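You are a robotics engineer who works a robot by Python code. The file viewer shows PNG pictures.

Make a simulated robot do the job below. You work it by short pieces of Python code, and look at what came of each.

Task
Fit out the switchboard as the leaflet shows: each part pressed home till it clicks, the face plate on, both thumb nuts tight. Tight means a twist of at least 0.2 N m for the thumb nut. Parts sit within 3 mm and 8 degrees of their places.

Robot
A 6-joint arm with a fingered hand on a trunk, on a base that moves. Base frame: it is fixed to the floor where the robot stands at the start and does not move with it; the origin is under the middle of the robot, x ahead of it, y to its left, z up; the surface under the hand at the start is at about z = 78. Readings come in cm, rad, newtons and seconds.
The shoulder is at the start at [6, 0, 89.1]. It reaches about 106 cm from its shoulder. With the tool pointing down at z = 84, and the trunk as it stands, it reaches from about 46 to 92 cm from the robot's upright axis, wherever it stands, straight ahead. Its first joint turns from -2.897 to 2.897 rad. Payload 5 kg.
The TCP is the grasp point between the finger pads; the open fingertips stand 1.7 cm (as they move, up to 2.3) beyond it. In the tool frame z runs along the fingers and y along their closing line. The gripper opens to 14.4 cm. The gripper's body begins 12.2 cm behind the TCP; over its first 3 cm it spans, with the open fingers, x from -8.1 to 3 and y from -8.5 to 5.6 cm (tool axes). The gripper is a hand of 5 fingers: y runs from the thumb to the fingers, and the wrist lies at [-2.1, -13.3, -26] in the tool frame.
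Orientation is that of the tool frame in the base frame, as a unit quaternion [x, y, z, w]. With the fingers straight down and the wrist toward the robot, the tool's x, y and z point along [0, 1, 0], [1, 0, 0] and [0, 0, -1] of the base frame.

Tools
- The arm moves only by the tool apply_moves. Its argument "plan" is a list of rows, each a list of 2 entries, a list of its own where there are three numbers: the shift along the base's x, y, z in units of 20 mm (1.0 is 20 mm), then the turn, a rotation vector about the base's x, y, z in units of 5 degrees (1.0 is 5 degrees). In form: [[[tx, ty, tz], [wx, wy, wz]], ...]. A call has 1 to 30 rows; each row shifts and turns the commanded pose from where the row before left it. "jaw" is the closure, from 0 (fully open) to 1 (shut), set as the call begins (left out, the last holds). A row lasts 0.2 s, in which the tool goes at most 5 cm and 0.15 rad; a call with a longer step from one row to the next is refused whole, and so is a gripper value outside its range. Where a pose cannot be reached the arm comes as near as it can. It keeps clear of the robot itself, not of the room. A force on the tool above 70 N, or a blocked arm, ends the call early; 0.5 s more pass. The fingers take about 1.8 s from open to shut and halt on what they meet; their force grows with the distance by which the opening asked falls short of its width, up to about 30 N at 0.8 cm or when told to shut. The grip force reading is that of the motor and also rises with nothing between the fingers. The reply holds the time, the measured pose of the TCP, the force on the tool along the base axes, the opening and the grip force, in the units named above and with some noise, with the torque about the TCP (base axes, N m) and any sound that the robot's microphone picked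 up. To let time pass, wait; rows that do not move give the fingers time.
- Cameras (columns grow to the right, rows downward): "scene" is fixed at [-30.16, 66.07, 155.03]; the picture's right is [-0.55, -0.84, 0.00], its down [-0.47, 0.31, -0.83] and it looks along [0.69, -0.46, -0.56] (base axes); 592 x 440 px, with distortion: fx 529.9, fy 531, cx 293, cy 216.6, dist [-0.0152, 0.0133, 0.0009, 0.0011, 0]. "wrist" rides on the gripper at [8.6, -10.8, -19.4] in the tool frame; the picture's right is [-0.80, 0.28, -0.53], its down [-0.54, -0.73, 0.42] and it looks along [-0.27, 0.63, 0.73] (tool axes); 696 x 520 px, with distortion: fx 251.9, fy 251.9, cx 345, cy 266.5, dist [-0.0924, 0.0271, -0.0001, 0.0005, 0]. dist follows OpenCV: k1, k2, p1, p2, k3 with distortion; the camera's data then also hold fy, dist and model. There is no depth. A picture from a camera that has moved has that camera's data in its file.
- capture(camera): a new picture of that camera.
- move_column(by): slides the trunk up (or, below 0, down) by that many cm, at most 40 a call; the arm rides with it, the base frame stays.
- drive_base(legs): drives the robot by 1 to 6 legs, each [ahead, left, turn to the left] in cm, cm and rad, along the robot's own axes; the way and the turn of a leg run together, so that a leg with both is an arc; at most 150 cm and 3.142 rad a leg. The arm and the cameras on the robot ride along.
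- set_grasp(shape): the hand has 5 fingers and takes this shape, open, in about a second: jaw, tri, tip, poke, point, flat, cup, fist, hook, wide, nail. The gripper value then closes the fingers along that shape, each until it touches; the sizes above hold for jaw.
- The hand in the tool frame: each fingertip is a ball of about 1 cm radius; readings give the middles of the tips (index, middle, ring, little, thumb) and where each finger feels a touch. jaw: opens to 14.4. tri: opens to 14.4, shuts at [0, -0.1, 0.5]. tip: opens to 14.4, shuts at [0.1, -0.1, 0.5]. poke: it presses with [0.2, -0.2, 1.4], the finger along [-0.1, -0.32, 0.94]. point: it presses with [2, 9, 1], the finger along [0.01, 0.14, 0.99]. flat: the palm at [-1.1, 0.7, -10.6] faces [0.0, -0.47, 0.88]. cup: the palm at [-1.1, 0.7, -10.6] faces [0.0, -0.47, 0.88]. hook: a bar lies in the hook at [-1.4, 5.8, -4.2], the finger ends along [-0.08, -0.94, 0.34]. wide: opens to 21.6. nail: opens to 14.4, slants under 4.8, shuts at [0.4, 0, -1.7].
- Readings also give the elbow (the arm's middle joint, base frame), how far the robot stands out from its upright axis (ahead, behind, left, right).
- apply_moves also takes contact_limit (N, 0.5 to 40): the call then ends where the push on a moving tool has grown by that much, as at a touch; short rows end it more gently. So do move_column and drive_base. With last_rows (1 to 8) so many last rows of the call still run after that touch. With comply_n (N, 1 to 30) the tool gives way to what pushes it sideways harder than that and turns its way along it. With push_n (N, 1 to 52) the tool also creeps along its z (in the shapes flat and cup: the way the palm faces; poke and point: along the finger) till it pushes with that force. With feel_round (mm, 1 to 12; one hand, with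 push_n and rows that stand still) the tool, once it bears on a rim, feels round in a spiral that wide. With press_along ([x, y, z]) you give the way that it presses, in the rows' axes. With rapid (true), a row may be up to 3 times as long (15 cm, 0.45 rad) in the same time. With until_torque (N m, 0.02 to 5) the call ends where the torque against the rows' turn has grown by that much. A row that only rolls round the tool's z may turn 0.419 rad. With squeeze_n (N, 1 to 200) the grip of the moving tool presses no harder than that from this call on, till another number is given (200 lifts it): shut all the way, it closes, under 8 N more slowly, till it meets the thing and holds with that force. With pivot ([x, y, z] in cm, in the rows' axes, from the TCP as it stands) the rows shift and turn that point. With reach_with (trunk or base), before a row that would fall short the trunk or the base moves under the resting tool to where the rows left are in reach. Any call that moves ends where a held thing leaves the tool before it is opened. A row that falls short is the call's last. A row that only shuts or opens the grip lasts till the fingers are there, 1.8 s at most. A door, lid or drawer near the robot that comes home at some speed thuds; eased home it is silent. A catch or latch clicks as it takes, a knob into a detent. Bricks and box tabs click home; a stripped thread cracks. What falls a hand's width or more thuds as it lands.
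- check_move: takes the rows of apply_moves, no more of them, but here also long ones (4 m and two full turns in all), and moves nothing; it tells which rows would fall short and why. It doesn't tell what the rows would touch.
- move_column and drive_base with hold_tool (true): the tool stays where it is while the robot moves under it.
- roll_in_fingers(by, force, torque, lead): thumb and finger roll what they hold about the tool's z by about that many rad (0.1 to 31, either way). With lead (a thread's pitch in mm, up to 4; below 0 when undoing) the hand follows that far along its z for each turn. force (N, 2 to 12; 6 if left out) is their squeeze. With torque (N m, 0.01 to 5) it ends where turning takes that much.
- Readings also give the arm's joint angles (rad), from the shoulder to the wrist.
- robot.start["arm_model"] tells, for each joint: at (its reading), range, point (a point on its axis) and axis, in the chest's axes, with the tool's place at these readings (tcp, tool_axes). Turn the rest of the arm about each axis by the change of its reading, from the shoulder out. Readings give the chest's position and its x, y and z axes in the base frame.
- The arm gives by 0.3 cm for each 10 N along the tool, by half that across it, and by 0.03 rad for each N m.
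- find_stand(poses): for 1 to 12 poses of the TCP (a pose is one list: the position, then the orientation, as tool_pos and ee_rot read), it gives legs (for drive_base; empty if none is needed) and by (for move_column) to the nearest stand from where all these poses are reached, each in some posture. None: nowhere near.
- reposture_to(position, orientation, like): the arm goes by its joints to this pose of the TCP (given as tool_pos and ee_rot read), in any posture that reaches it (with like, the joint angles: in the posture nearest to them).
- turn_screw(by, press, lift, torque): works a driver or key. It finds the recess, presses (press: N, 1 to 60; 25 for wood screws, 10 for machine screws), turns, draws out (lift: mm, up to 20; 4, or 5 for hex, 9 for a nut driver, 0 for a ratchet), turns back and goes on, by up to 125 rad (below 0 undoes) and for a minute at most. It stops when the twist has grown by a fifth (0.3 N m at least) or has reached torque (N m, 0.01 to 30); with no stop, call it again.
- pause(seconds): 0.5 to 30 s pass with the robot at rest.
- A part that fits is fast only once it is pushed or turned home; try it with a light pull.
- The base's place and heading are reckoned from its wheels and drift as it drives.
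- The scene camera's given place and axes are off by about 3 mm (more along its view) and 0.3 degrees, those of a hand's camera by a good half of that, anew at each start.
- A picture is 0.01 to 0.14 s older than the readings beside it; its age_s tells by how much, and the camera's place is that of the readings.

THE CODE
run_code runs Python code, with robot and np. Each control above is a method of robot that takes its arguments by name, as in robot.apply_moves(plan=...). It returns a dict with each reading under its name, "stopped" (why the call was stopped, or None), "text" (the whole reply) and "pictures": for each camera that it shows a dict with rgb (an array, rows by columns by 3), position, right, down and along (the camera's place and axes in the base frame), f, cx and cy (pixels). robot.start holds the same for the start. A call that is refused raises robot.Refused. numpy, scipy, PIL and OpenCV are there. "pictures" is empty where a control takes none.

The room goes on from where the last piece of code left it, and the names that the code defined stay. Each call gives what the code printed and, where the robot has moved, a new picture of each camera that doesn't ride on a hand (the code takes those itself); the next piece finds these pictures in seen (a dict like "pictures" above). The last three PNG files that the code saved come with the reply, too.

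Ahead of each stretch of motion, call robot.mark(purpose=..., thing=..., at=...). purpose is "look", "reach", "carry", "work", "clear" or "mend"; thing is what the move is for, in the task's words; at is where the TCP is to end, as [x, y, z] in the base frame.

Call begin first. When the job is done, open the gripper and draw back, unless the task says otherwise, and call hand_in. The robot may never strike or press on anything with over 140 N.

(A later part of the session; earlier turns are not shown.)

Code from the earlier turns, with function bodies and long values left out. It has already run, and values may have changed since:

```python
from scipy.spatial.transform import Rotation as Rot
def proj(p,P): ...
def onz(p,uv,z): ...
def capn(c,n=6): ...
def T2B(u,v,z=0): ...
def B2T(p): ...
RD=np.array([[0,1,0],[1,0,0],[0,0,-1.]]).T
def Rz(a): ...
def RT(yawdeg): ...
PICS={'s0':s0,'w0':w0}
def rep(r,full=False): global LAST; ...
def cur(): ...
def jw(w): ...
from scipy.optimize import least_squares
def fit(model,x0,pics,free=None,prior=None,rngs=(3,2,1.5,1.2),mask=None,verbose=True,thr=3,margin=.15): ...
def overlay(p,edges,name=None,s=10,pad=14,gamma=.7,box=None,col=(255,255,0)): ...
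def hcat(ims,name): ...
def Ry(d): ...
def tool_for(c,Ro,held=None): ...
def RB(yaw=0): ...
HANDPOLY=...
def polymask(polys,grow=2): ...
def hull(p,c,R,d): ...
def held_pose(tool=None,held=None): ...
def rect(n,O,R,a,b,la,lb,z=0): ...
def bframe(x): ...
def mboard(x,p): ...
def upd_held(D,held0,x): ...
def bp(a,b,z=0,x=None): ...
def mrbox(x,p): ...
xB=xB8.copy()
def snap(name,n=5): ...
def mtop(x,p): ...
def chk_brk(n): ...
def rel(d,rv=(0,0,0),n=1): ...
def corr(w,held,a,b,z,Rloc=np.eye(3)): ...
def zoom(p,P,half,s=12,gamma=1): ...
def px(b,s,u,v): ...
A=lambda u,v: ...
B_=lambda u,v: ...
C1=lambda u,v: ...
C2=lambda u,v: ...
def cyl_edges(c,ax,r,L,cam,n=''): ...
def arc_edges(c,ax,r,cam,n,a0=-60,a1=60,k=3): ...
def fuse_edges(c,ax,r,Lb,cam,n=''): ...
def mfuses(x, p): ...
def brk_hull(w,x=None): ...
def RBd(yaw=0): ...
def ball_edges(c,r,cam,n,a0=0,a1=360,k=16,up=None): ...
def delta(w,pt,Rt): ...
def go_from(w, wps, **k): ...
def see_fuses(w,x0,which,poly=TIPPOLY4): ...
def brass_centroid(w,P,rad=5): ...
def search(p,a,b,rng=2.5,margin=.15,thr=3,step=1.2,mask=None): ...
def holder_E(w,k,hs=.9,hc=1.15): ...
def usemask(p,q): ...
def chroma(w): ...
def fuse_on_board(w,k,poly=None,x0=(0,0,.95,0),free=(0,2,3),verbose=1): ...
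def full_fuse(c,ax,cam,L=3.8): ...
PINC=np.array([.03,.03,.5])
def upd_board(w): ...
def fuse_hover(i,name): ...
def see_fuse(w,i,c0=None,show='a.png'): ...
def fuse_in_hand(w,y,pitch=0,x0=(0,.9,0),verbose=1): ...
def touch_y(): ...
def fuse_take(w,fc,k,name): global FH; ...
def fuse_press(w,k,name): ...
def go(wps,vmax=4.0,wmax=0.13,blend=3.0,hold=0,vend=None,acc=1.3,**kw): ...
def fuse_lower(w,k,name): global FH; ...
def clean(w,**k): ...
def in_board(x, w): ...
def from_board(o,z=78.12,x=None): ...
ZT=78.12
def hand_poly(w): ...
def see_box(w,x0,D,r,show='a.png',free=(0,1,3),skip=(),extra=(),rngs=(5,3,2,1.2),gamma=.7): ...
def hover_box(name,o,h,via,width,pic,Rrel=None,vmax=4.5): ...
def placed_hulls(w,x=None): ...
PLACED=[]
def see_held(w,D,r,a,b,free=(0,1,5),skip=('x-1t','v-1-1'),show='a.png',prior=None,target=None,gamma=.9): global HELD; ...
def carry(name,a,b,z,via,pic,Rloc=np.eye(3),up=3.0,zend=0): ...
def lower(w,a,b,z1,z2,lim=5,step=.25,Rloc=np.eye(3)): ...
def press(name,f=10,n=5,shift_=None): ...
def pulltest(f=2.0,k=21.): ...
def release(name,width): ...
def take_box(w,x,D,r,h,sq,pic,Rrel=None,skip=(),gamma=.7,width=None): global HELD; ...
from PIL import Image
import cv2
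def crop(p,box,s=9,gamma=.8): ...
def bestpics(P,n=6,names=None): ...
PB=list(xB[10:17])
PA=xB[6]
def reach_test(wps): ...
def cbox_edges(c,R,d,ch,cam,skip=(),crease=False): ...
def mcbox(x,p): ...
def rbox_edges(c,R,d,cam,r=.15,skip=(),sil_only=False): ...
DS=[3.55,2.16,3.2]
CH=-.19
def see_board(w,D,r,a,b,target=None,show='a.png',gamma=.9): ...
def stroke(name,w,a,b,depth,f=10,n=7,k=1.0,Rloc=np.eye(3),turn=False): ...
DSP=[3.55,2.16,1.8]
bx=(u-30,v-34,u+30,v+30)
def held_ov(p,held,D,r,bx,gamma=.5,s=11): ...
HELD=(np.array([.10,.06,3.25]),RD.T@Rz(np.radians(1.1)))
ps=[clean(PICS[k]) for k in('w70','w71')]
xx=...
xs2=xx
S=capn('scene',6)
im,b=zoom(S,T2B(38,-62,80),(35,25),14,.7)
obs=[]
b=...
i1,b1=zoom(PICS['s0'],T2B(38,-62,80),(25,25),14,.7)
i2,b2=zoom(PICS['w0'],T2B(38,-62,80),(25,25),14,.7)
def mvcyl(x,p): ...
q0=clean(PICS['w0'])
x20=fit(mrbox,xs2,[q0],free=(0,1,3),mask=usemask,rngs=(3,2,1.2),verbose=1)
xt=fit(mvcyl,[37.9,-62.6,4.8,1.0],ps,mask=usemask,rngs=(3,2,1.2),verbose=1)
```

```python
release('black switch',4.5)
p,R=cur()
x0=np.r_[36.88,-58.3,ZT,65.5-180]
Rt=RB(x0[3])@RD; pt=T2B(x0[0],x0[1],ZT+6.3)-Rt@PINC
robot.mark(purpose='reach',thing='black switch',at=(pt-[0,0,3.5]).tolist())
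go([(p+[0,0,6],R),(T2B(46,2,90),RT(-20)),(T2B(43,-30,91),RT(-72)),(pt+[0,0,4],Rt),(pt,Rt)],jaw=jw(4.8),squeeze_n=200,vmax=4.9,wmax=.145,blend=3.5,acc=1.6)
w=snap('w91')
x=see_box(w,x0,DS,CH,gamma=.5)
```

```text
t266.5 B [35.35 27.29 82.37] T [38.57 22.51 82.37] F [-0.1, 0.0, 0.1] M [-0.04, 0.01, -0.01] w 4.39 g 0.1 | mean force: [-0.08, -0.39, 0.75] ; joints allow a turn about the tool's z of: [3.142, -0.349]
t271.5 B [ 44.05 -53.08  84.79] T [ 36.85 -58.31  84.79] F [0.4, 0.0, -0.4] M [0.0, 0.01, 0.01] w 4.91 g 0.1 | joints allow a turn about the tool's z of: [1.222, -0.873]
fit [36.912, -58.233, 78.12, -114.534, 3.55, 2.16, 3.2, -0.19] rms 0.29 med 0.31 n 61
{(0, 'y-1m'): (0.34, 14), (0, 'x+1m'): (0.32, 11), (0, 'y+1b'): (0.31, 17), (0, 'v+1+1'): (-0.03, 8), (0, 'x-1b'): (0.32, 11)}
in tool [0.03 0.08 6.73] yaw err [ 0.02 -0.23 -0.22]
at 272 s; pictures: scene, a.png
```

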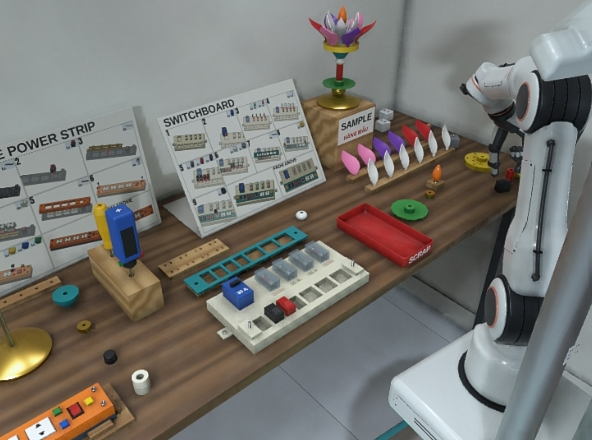

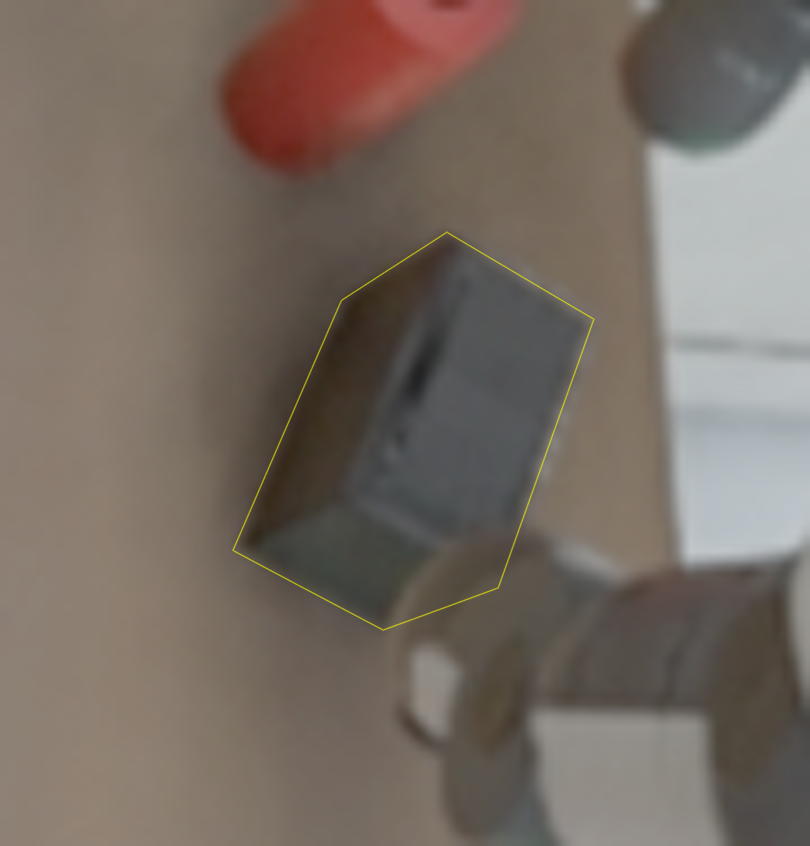

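```python
q=clean(w,base=(-80,80)); q['mask']=polymask(hand_poly(q),1)
xt=fit(mvcyl,[37.85,-62.85,4.65,1.02],[q],free=(0,1,2),mask=usemask,rngs=(4,3,2,1.2),verbose=1)
p,R=w['tool']; print('tube in tool',R.T@(T2B(xt[0],xt[1],ZT+xt[2])-p))
Image.fromarray(cv2.resize(w['rgb'],None,fx=2,fy=2,interpolation=cv2.INTER_CUBIC)).save('b.png')
assert (R.T@(T2B(xt[0],xt[1],ZT+xt[2])-p))[0]>2.55
w,x=take_box(w,x,DS,CH,2.8,14,'w92',width=4.5,gamma=.5)
```

```text
fit [37.923, -62.87, 4.636, 1.02] rms 0.33 med 0.08 n 46
tube in tool [2.91 3.86 2.1 ]
t273.6 B [ 43.97 -53.17  81.29] T [ 36.76 -58.39  81.29] F [1.1, 0.4, -0.3] M [0.0, 0.01, -0.03] w 4.43 g 0.0 | joints allow a turn about the tool's z of: [1.396, -0.873]
t275.1 B [ 43.97 -53.17  81.29] T [ 36.76 -58.39  81.29] F [0.6, 0.0, 0.7] M [-0.01, 0.06, 0.0] w 3.37 g 14.0 | mean force: [0.16, 0.02, 0.29] ; touch: [[0.15, 2.02, 0.46], -, -, -, [-0.01, -1.64, 0.42]] ; joints allow a turn about the tool's z of: [1.396, -0.873]
fit [36.901, -58.365, 78.12, -115.136, 3.55, 2.16, 3.2, -0.19] rms 0.42 med 0.33 n 57
{(0, 'y-1m'): (0.45, 13), (0, 'x+1m'): (0.1, 12), (0, 'y+1b'): (0.41, 18), (0, 'v+1+1'): (-0.2, 9), (0, 'x-1b'): (0.61, 5)}
in tool [0.06 0.19 3.24] yaw err [ 0.1  -0.19  0.76]
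HELD [0.06 0.19 3.24] touch y 0.30000000000000004
at 275 s; pictures: scene, b.png, a.png
```

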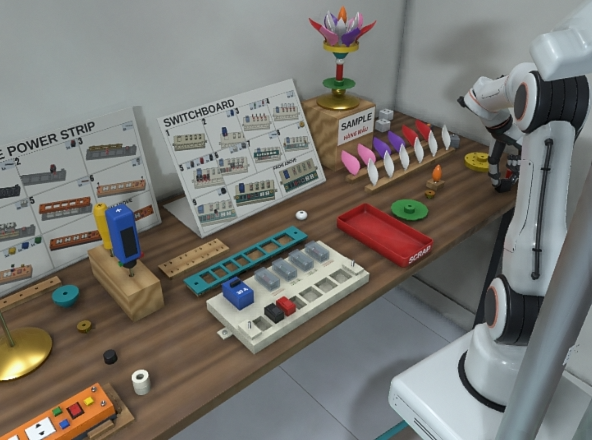

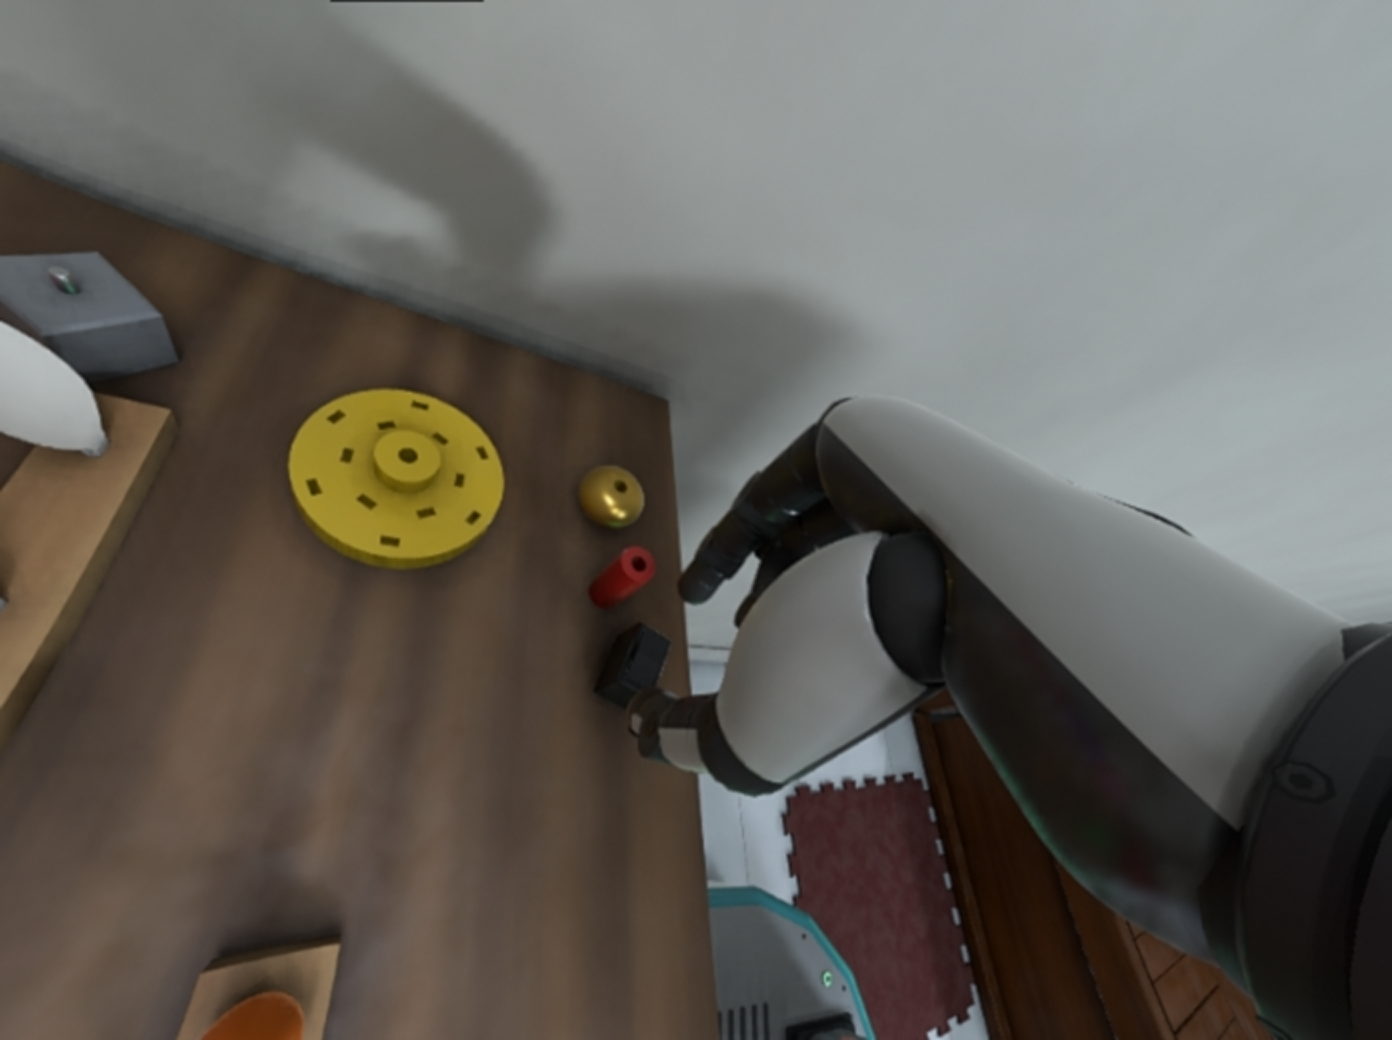

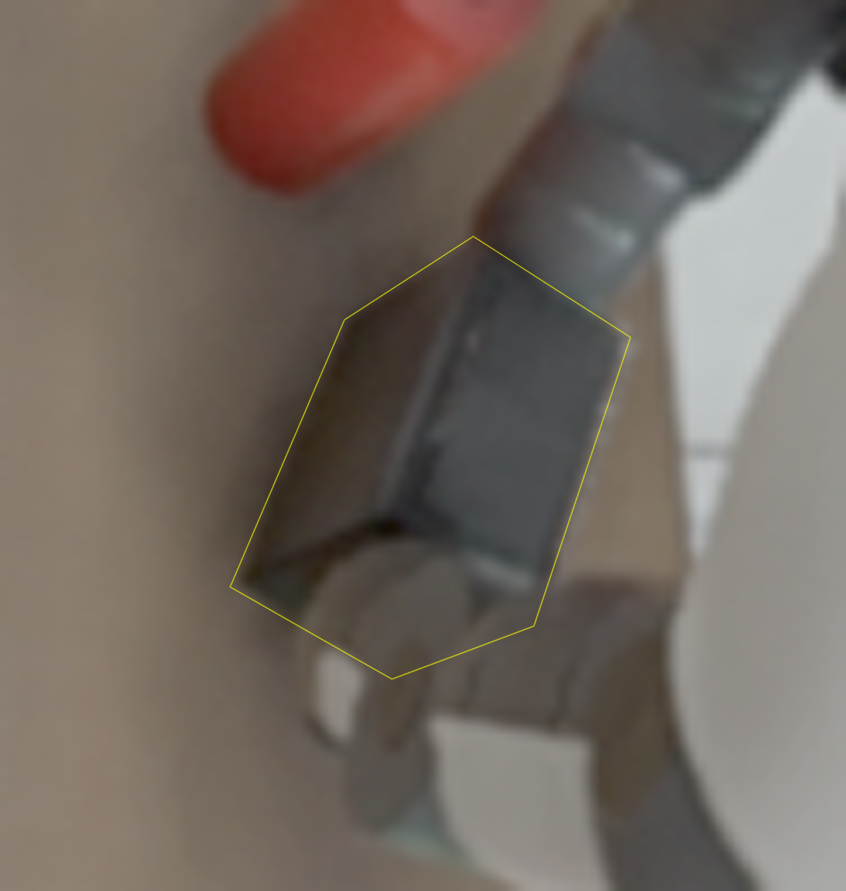

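```python
p,R=cur()
pt,Rt=tool_for(bp(PA,PB[0],1.0),bframe(xB)[1])
robot.mark(purpose='carry',thing='black switch',at=(pt-[0,0,2.4]).tolist())
go([(p+[0,0,7],R),(T2B(43,-30,92),RT(-72)),(T2B(46,2,91.5),RT(-20)),(pt+[0,0,4.5],Rt),(pt,Rt)],vmax=4.9,wmax=.145,blend=3.5,acc=1.5)
w=snap('w93'); H0=HELD
see_held(w,DS,CH,PA,PB[0],skip=(),target=(3.66,2.26,0),gamma=.6,prior={5:(0,1.)})
c,Ro=held_pose(w['tool'])
hcat([crop(PICS['w92'],bx,11,.5),crop(w,bx,11,.5),crop(PICS['w89'],bx,11,.5)],'b.png')
print(HELD[0],np.degrees(Rot.from_matrix(RD@HELD[1]).as_rotvec()))
```

```text
t280.8 B [34.92 30.47 84.68] T [38.55 25.72 84.68] F [0.3, 1.3, -0.9] M [-0.02, -0.01, 0.02] w 3.36 g 13.9 | touch: [[-0.02, 1.95, 0.46], -, -, -, [0.04, -1.57, 0.4]] ; joints allow a turn about the tool's z of: [3.142, -0.524]
board seen [43.057, 14.639, 80.246, 0.035]
fit [0.063, -0.019, 0.0, 0.0, 0.0, -0.732] rms 0.32 med 0.18 n 55
{(0, 'y-1m'): (0.26, 12), (0, 'x+1m'): (0.0, 12), (0, 'y+1b'): (0.11, 18), (0, 'v+1+1'): (-0.06, 9), (0, 'x-1b'): (0.07, 4)}
part-target [0.18 0.13 1.18] rot [ 0.13 -0.17 -1.1 ]
touch y 0.3 cam y 0.24
[0.04 0.25 3.24] [-0.15 -0.15 -1.49]
at 281 s; pictures: scene, a.png, b.png
```

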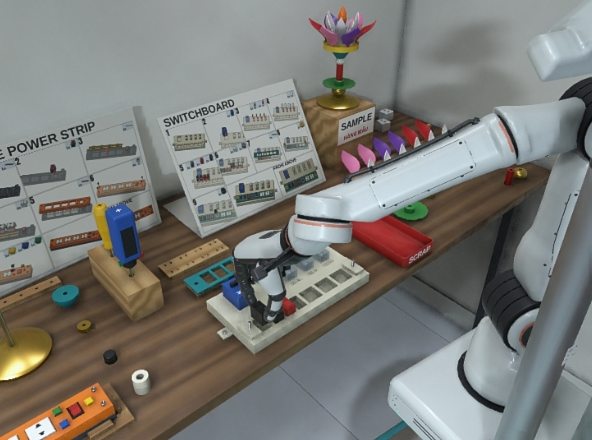

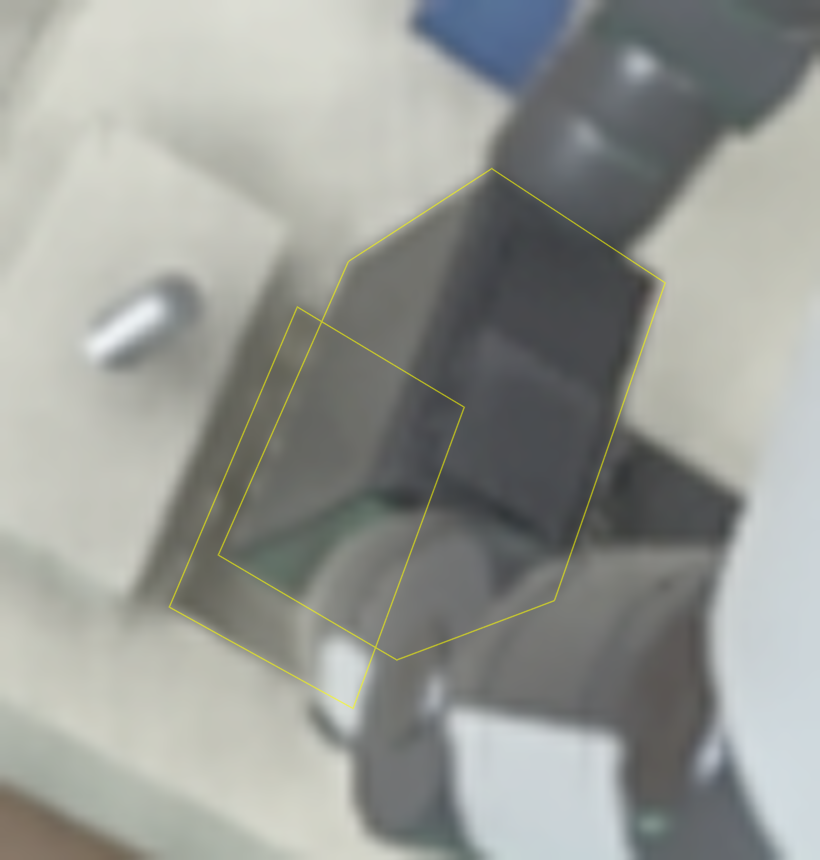

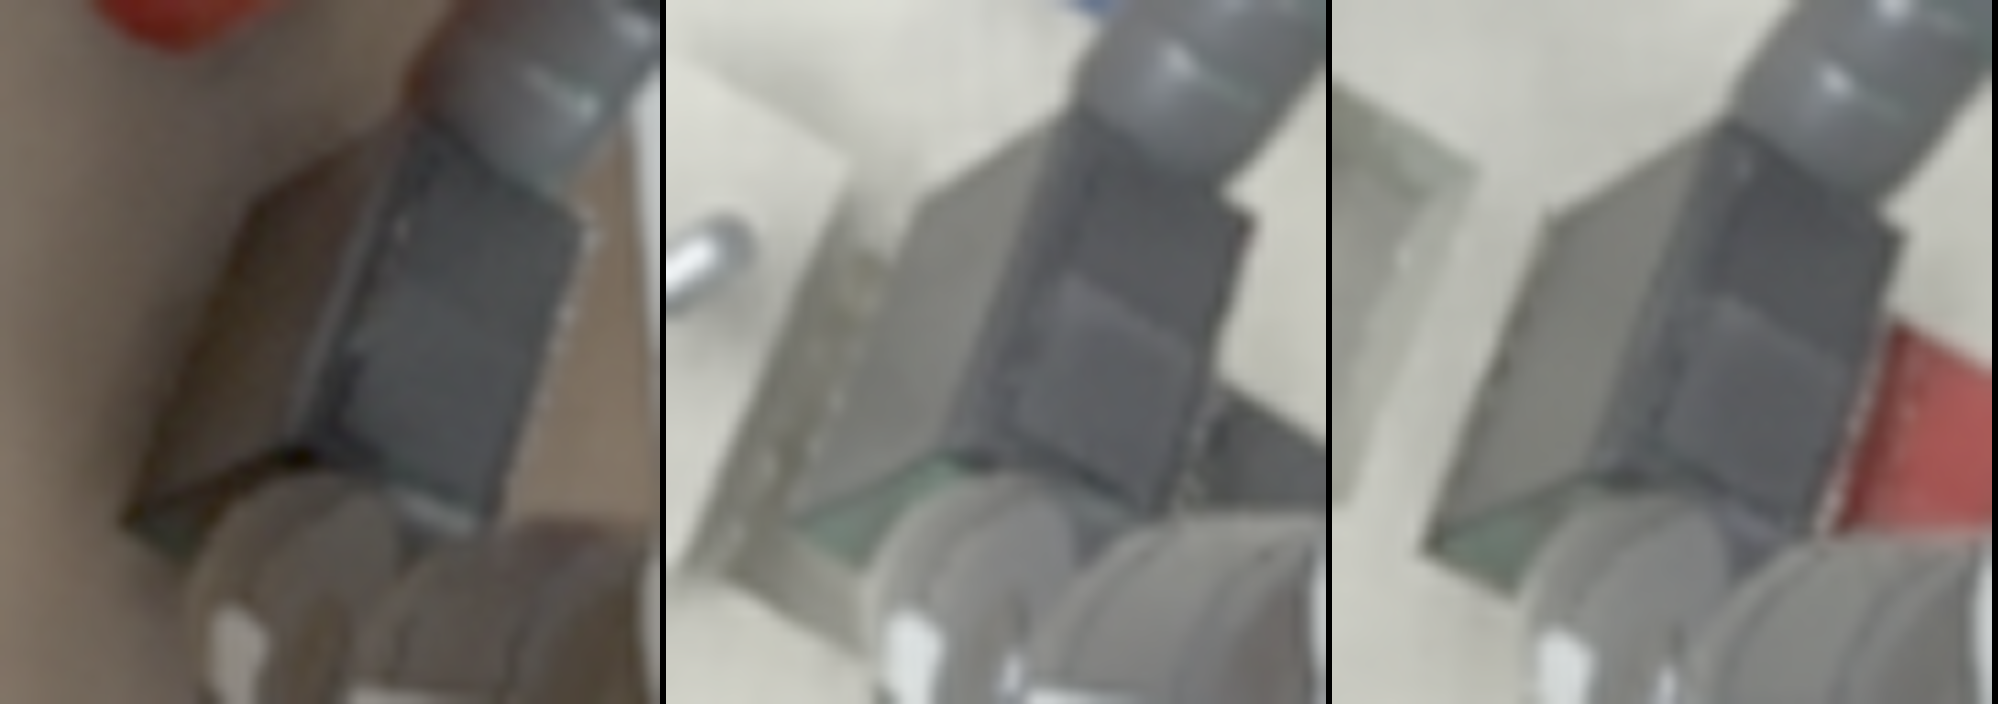

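```python
from scipy.ndimage import map_coordinates, gaussian_filter
def face_pts(D,ch,m=.12):
    L,W,H=D; P=[]
    for a in np.arange(-L/2+.75,L/2-m,.08):
        for b in np.arange(-W/2+m+.1,W/2-ch,.08): P.append([a,b,H])
        for z in np.arange(1.0,H,.1): P.append([a,W/2,z])
    return np.array(P)
def samp(p,held,P):
    c,Ro=held_pose(p['tool'],held); uv=proj(p,c+P@Ro.T); g=p['rgb'].astype(float).mean(2)
    return map_coordinates(g,[uv[:,1],uv[:,0]],order=3)
def align(p,held,pref,href,D,P,free=(0,1,5)):
    r0=samp(pref,href,P)
    def res(y):
        xx=np.zeros(6); xx[list(free)]=y; s=samp(p,upd_held(D,held,xx),P)
        A=np.c_[s,np.ones(len(s))]; k=np.linalg.lstsq(A,r0,rcond=None)[0]; return A@k-r0
    sol=least_squares(res,np.zeros(len(free)),loss='soft_l1',f_scale=2,x_scale=[.1,.1,1][:len(free)] if len(free)==3 else 1,diff_step=None)
    xx=np.zeros(6); xx[list(free)]=sol.x; h=upd_held(D,held,xx); print('align',h[0],np.degrees(Rot.from_matrix(RD@h[1]).as_rotvec()),'rms',np.sqrt(np.mean(sol.fun**2)).round(2)); return h
HP=(np.array([.10,.08,3.30]),RD.T@Rz(np.radians(1.1)))
FP=face_pts(DS,.19)
for k in('w86','w87','w89','w90'):
    h=align(w,(np.array([.04,.28,3.26]),RD.T@Rz(0.)),PICS[k],HP,DS,FP)
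align(PICS['w90'],HP,PICS['w89'],HP,DS,FP); align(PICS['w86'],HP,PICS['w89'],HP,DS,FP)
```

```text
align [-0.01  0.25  3.26] [0.  0.  1.4] rms 3.11
align [-0.    0.24  3.26] [0.   0.   0.97] rms 3.08
align [0.   0.26 3.26] [0.   0.   0.89] rms 3.09
align [0.03 0.2  3.26] [0.   0.   1.01] rms 14.82
align [-0.02  0.18  3.3 ] [0.   0.   1.82] rms 6.18
align [0.11 0.08 3.3 ] [0.   0.   0.93] rms 1.82
at 281 s; pictures: none, as the robot has not moved
```

```python
HELD=(np.array([.01,.25,3.27]),RD.T@Rz(np.radians(.9)))
dd,rr=see_board(w,DS,CH,PA,PB[0],target=(3.66,2.26,0),show=None)
d,rv=corr(w,HELD,PA-.02,PB[0]-.04,.2); print(d,rv)
rep(robot.apply_moves(plan=rel(d*[1,1,.5],rv,1)+rel(d*[0,0,.5],n=1),contact_limit=4))
w=snap('w94')
dd,rr=see_board(w,DS,CH,PA,PB[0],target=(3.66,2.26,0),gamma=.6,show='b.png')
overlay(w,mboard(w['xB'],w),'a.png',s=3,gamma=1)
```

```text
board seen [43.058, 14.635, 80.244, 0.037]
part-target [0.18 0.1  1.15] rot [ 0.28 -0.02  1.28]
touch y 0.3
[-0.18 -0.14 -0.95] [-0.28 -0.02 -1.28]
t281.7 B [34.79 30.41 83.74] T [38.42 25.68 83.74] F [0.6, 0.0, -0.4] M [-0.03, 0.05, -0.02] w 3.36 g 13.6 | touch: [[-0.02, 1.93, 0.49], -, -, -, [-0.02, -1.59, 0.38]] ; joints allow a turn about the tool's z of: [3.142, -0.524]
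board seen [43.166, 14.47, 80.266, 0.043]
part-target [-0.05  0.05  0.29] rot [-0.29 -0.15  0.29]
touch y 0.28
at 282 s; pictures: scene, b.png, a.png
```

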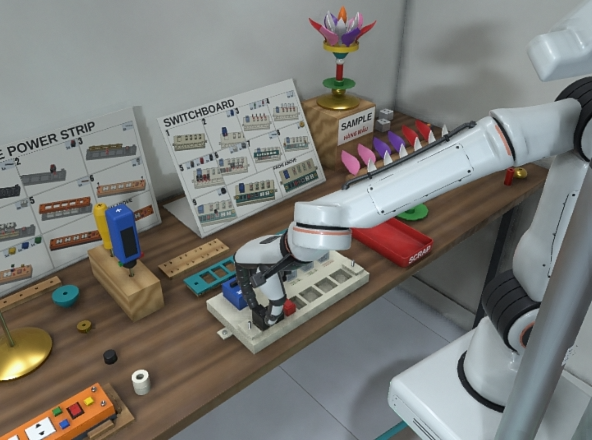

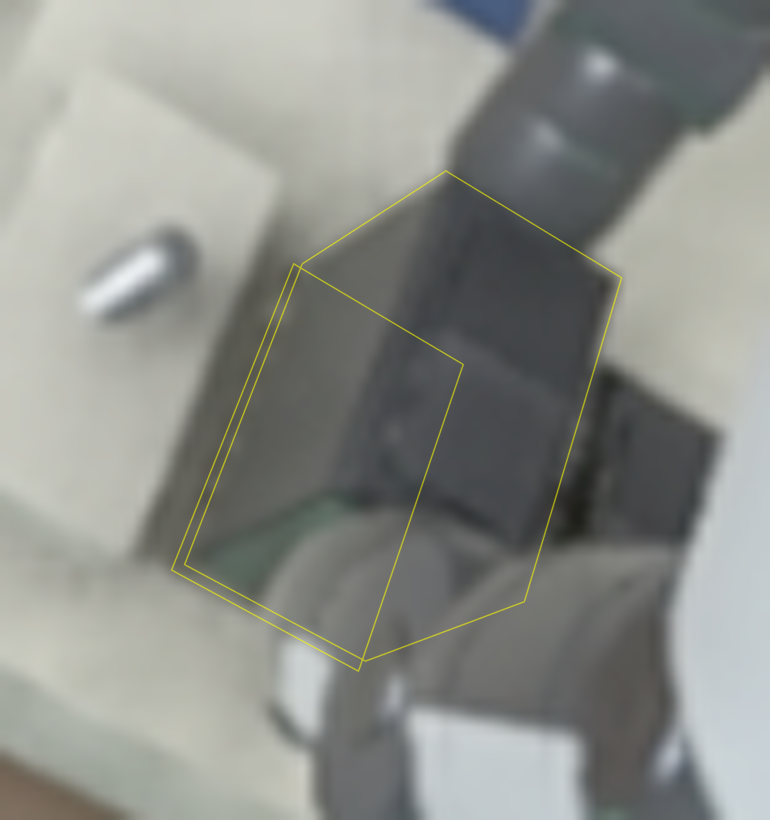

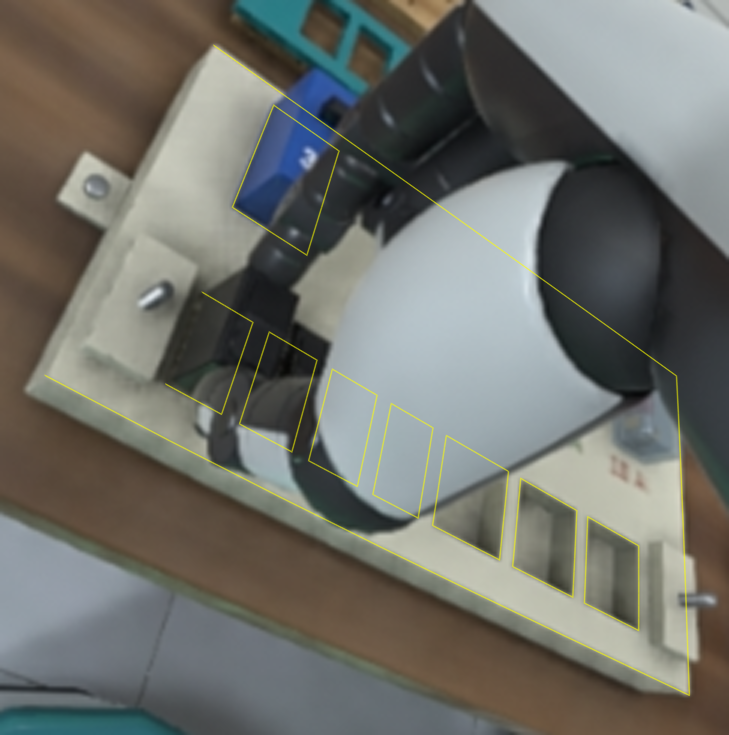

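```python
def mstud(y,p):
    O,R=bframe(p['xB']); E=[]; ax=R[:,2]
    for s,o in((1,0),(-1,6)):
        nm='LR'[s<0]
        if nm not in p.get('sides','LR'): continue
        E+=rect(nm+'k',O,R,y[o],y[o+1],y[o+2],y[o+3],y[12])
        c=O+R@[y[o+4],y[o+5],(y[12]+y[13])/2]
        E+=cyl_edges(c,ax,y[14],(y[13]-y[12])*.8,p['position'],nm)
        E+=arc_edges(O+R@[y[o+4],y[o+5],y[13]],ax,y[14],p['position'],nm+'t',140,220,1)
    return [e for e in E if e[0] not in p.get('sskip',())]
y0=np.array([-4.5,13.75,3.9,2.5,-4.5,13.75, -4.5,-13.75,3.9,2.5,-4.5,-13.75,1.2,2.9,.3])
ims=[]
for k in['w89','w82','w76','w67','w54']:
    q=clean(PICS[k]); print(k,'xB' in q)
    for sd in'LR':
        q['sides']=sd; E=mstud(y0,q)
        try: ims.append(overlay(q,E,s=5,pad=12,gamma=1))
        except Exception as e: print(k,sd,'out')
hcat(ims[:5],'a.png'); hcat(ims[5:],'b.png')
```

```text
w89 True
w82 True
w76 True
w67 True
w54 True
at 282 s; pictures: a.png
```

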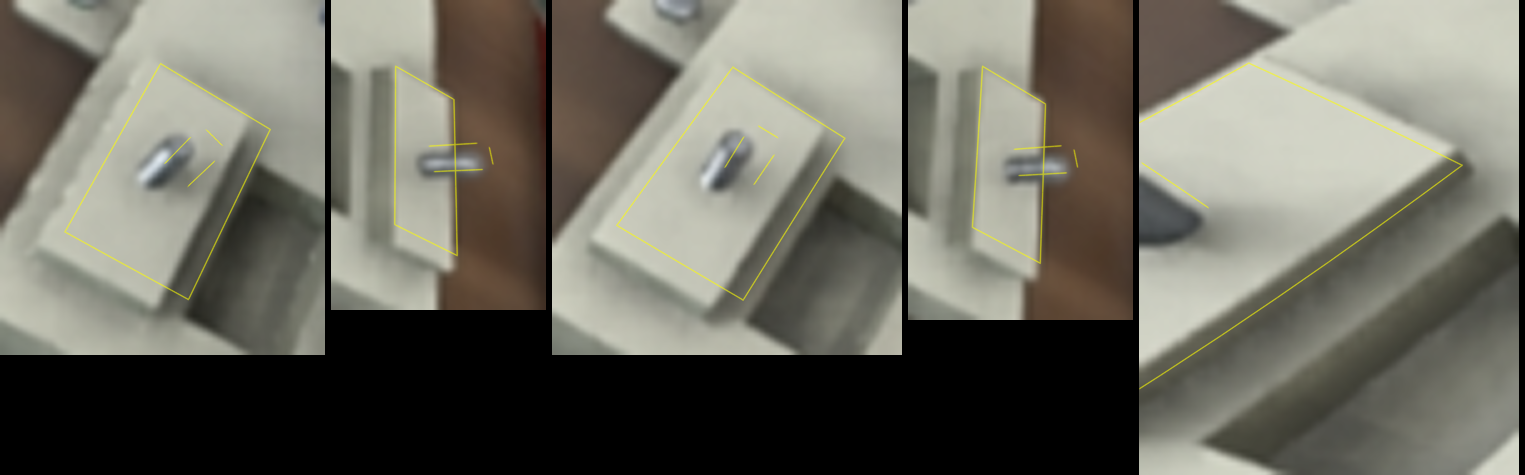

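```python
qs=[]
for k in['w89','w87','w82','w83','w76','w72','w73','w67','w69','w54','w55','w49']:
    if 'xB' not in PICS[k]: continue
    q=clean(PICS[k]); q['mask']=polymask(hand_poly(q),2); q['name']=k
    O,R=bframe(q['xB']); sd=''
    for s,nm in((1,'L'),(-1,'R')):
        P=O+R@[-4.5,s*14,1.5]; uv=proj(q,P)[0]; d=P-q['position']
        if d@np.array(q['along'])/np.linalg.norm(d)>.45 and 10<uv[0]<686 and 10<uv[1]<510: sd+=nm
    q['sides']=sd; print(k,sd,end='; ')
    if sd: qs.append(q)
y0=np.array([-4.5,14.1,4.2,2.5,-4.5,14.1, -4.5,-14.0,4.2,2.5,-4.5,-14.0,0.9,2.6,.3])
yS=fit(mstud,y0,qs,mask=usemask,rngs=(4,3,2,1.2),verbose=1)
ims=[]
for q in qs:
    for sd in q['sides']:
        ims.append(overlay(q,mstud(yS,dict(q,sides=sd)),s=4,pad=8,gamma=1)[:420,:420])
n=len(ims); print(n)
hcat(ims[:n//2],'a.png'); hcat(ims[n//2:],'b.png')
```

```text
w89 LR; w87 LR; w82 LR; w83 LR; w76 R; w72 LR; w73 LR; w67 LR; w69 LR; w54 R; w55 R; w49 R; fit [-4.522, 14.163, 4.382, 2.558, -4.438, 14.095, -4.52, -14.188, 4.372, 2.415, -4.544, -14.165, 0.793, 2.523, 0.112] rms 0.28 med 0.14 n 1740
20
at 282 s; pictures: none, as the robot has not moved
```

View /workdir/runs/start0/a.png

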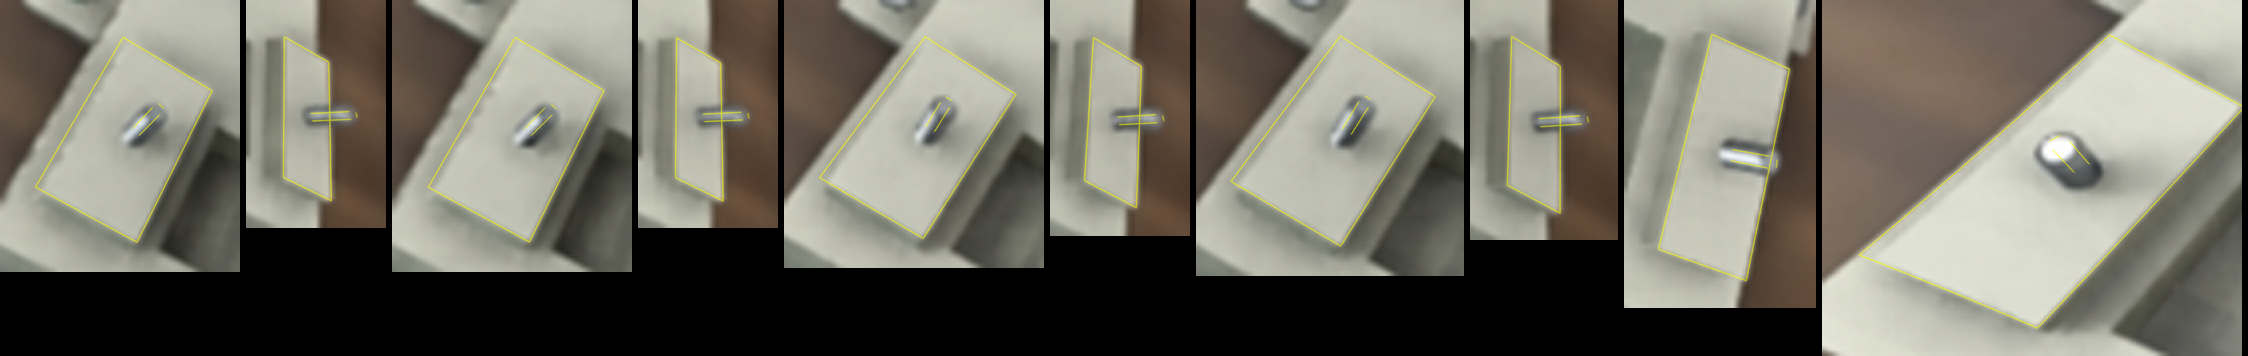

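View /workdir/runs/start0/b.png

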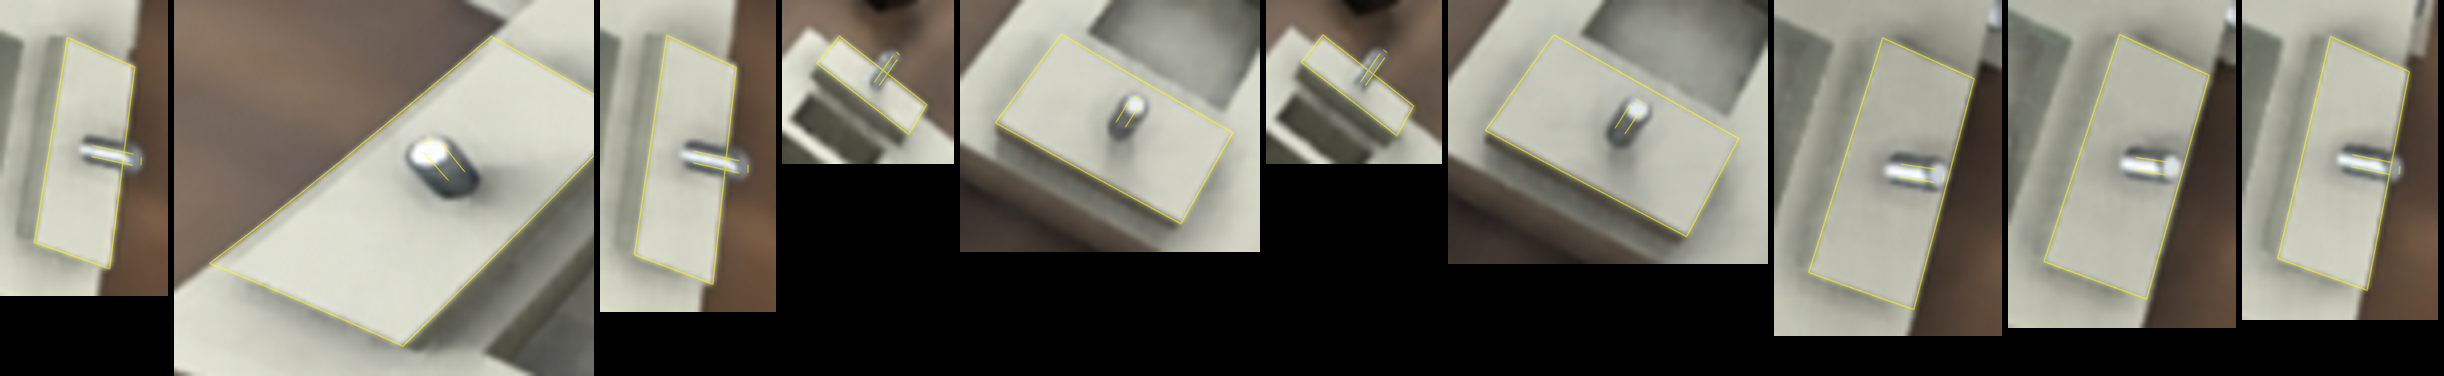

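```python
_mboard=mboard
def mboard(x,p):
    O,R=bframe(x); y=yS
    E=_mboard(x,p)+[e for e in rect('Lk',O,R,*y[0:4],y[12])+rect('Rk',O,R,*y[6:10],y[12]) if e[0]!='LkL' and e[0] not in p.get('skip',())]
    return E
def placed_hulls(w,x=None):
    O,R=bframe(xB if x is None else x); H=[brk_hull(w,x)]
    for (a,b,D) in PLACED: H.append(hull(w,O+R@[a,b,0],R,D))
    for s in(1,-1): H.append(hull(w,O+R@[-4.51,s*14.16,.8],R,[.3,.3,1.7]))
    return H
dd,rr=see_board(w,DS,CH,PA,PB[0],target=(3.66,2.26,0),gamma=.6,show='b.png')
```

```text
board seen [43.142, 14.522, 80.307, 0.106]
part-target [-0.01  0.    0.25] rot [-0.29 -0.15  0.23]
touch y 0.28
at 282 s; pictures: b.png
```

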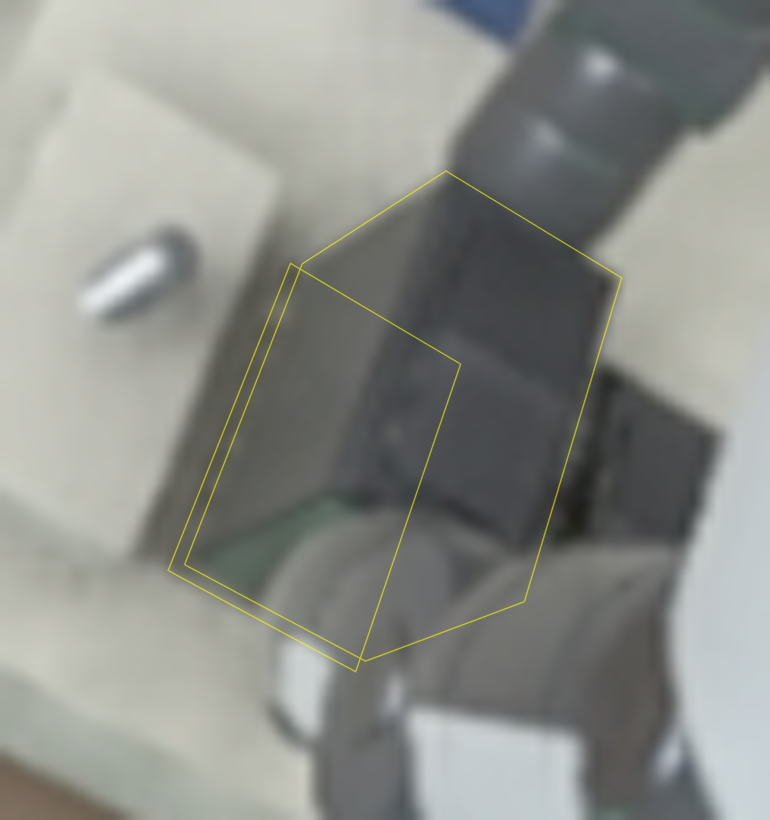

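```python
stroke('black switch',w,PA-.02,PB[0]-.055,1.65)
w=snap('w95')
dd,rr=see_board(w,DS,CH,PA,PB[0],target=(3.66,2.26,0),gamma=.6)
```

```text
t283.5 B [34.78 30.28 82.32] T [38.39 25.55 82.32] F [-1.4, -0.5, 10.2] M [-0.02, 0.07, 0.01] w 3.38 g 14.1 | mean force: [-0.84, 1.3, 4.13] ; touch: [[0.01, 2.0, 0.45], -, -, -, [0.03, -1.72, 0.37]] ; joints allow a turn about the tool's z of: [3.142, -0.524] ; heard: snap
board seen [43.095, 14.522, 80.2, 0.1]
part-target [ 0.03 -0.   -1.32] rot [-0.23 -0.17  0.29]
touch y 0.25
at 284 s; pictures: scene, a.png
```

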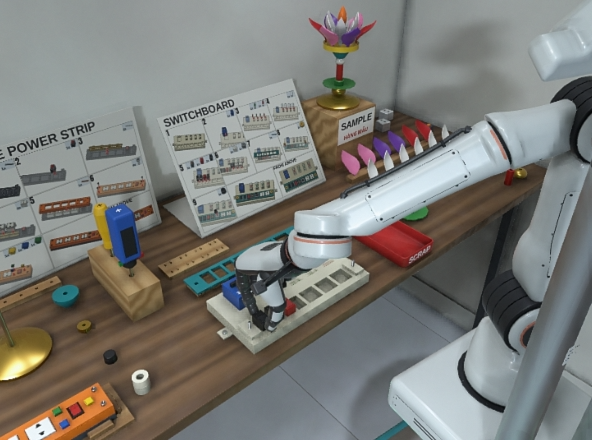

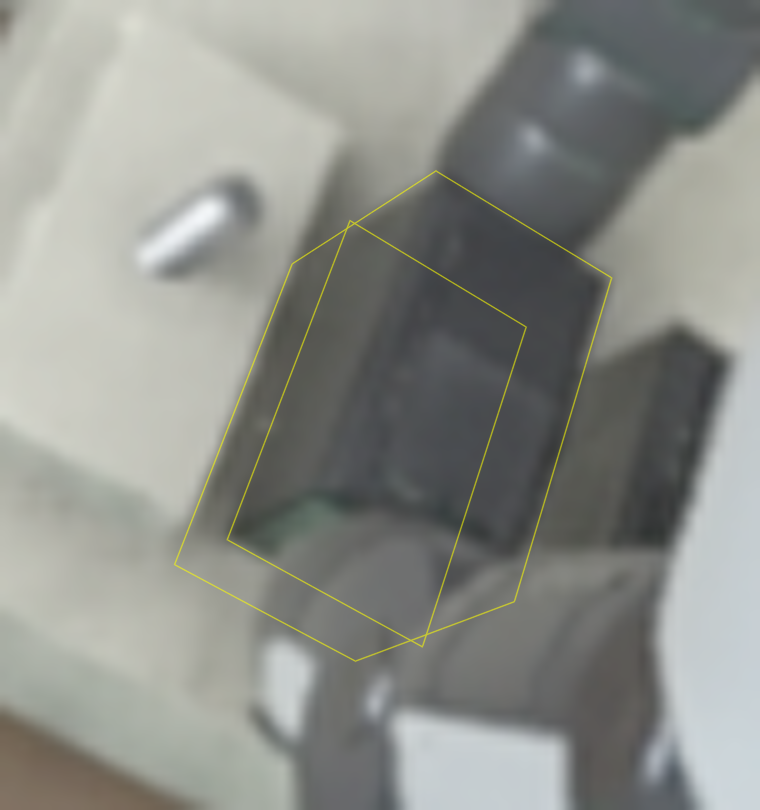

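```python
PLACED.append((PA,PB[0],DSP))
def up(p,name,s=2,gamma=.8,box=None):
    im=p['rgb'] if box is None else p['rgb'][box[1]:box[3],box[0]:box[2]]
    Image.fromarray(cv2.resize((255*(im/255.)**gamma).astype(np.uint8),None,fx=s,fy=s,interpolation=cv2.INTER_CUBIC)).save(name)
for k in('w1','w2','w3','w4','w5'):
    p=PICS[k]; print(k,B2T(p['position']).round(1),[a for a in p if a not in('rgb','spl')])
up(PICS['w3'],'a.png'); up(PICS['w4'],'b.png'); up(PICS['w2'],'c.png',s=4,box=(200,180,480,420))
```

```text
w1 [ 48.6 -45.7 127.6] ['position', 'right', 'down', 'along', 'f', 'cx', 'cy', 'fy', 'dist', 'model', 'age_s']
w2 [ 48.6 -45.7 127.6] ['position', 'right', 'down', 'along', 'f', 'cx', 'cy', 'fy', 'dist', 'model', 'age_s', 'lin']
w3 [ 69.2 -57.3 114.5] ['position', 'right', 'down', 'along', 'f', 'cx', 'cy', 'fy', 'dist', 'model', 'age_s', 'tool', 'tips', 'lin', 'read']
w4 [ 68.9 -56.2  99.4] ['position', 'right', 'down', 'along', 'f', 'cx', 'cy', 'fy', 'dist', 'model', 'age_s', 'tool', 'tips', 'lin', 'rskip', 'mask', 'read']
w5 [ 68.9 -56.2  99.4] ['position', 'right', 'down', 'along', 'f', 'cx', 'cy', 'fy', 'dist', 'model', 'age_s', 'tool', 'tips', 'lin', 'read', 'mask']
at 284 s; pictures: a.png, b.png, c.png
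```

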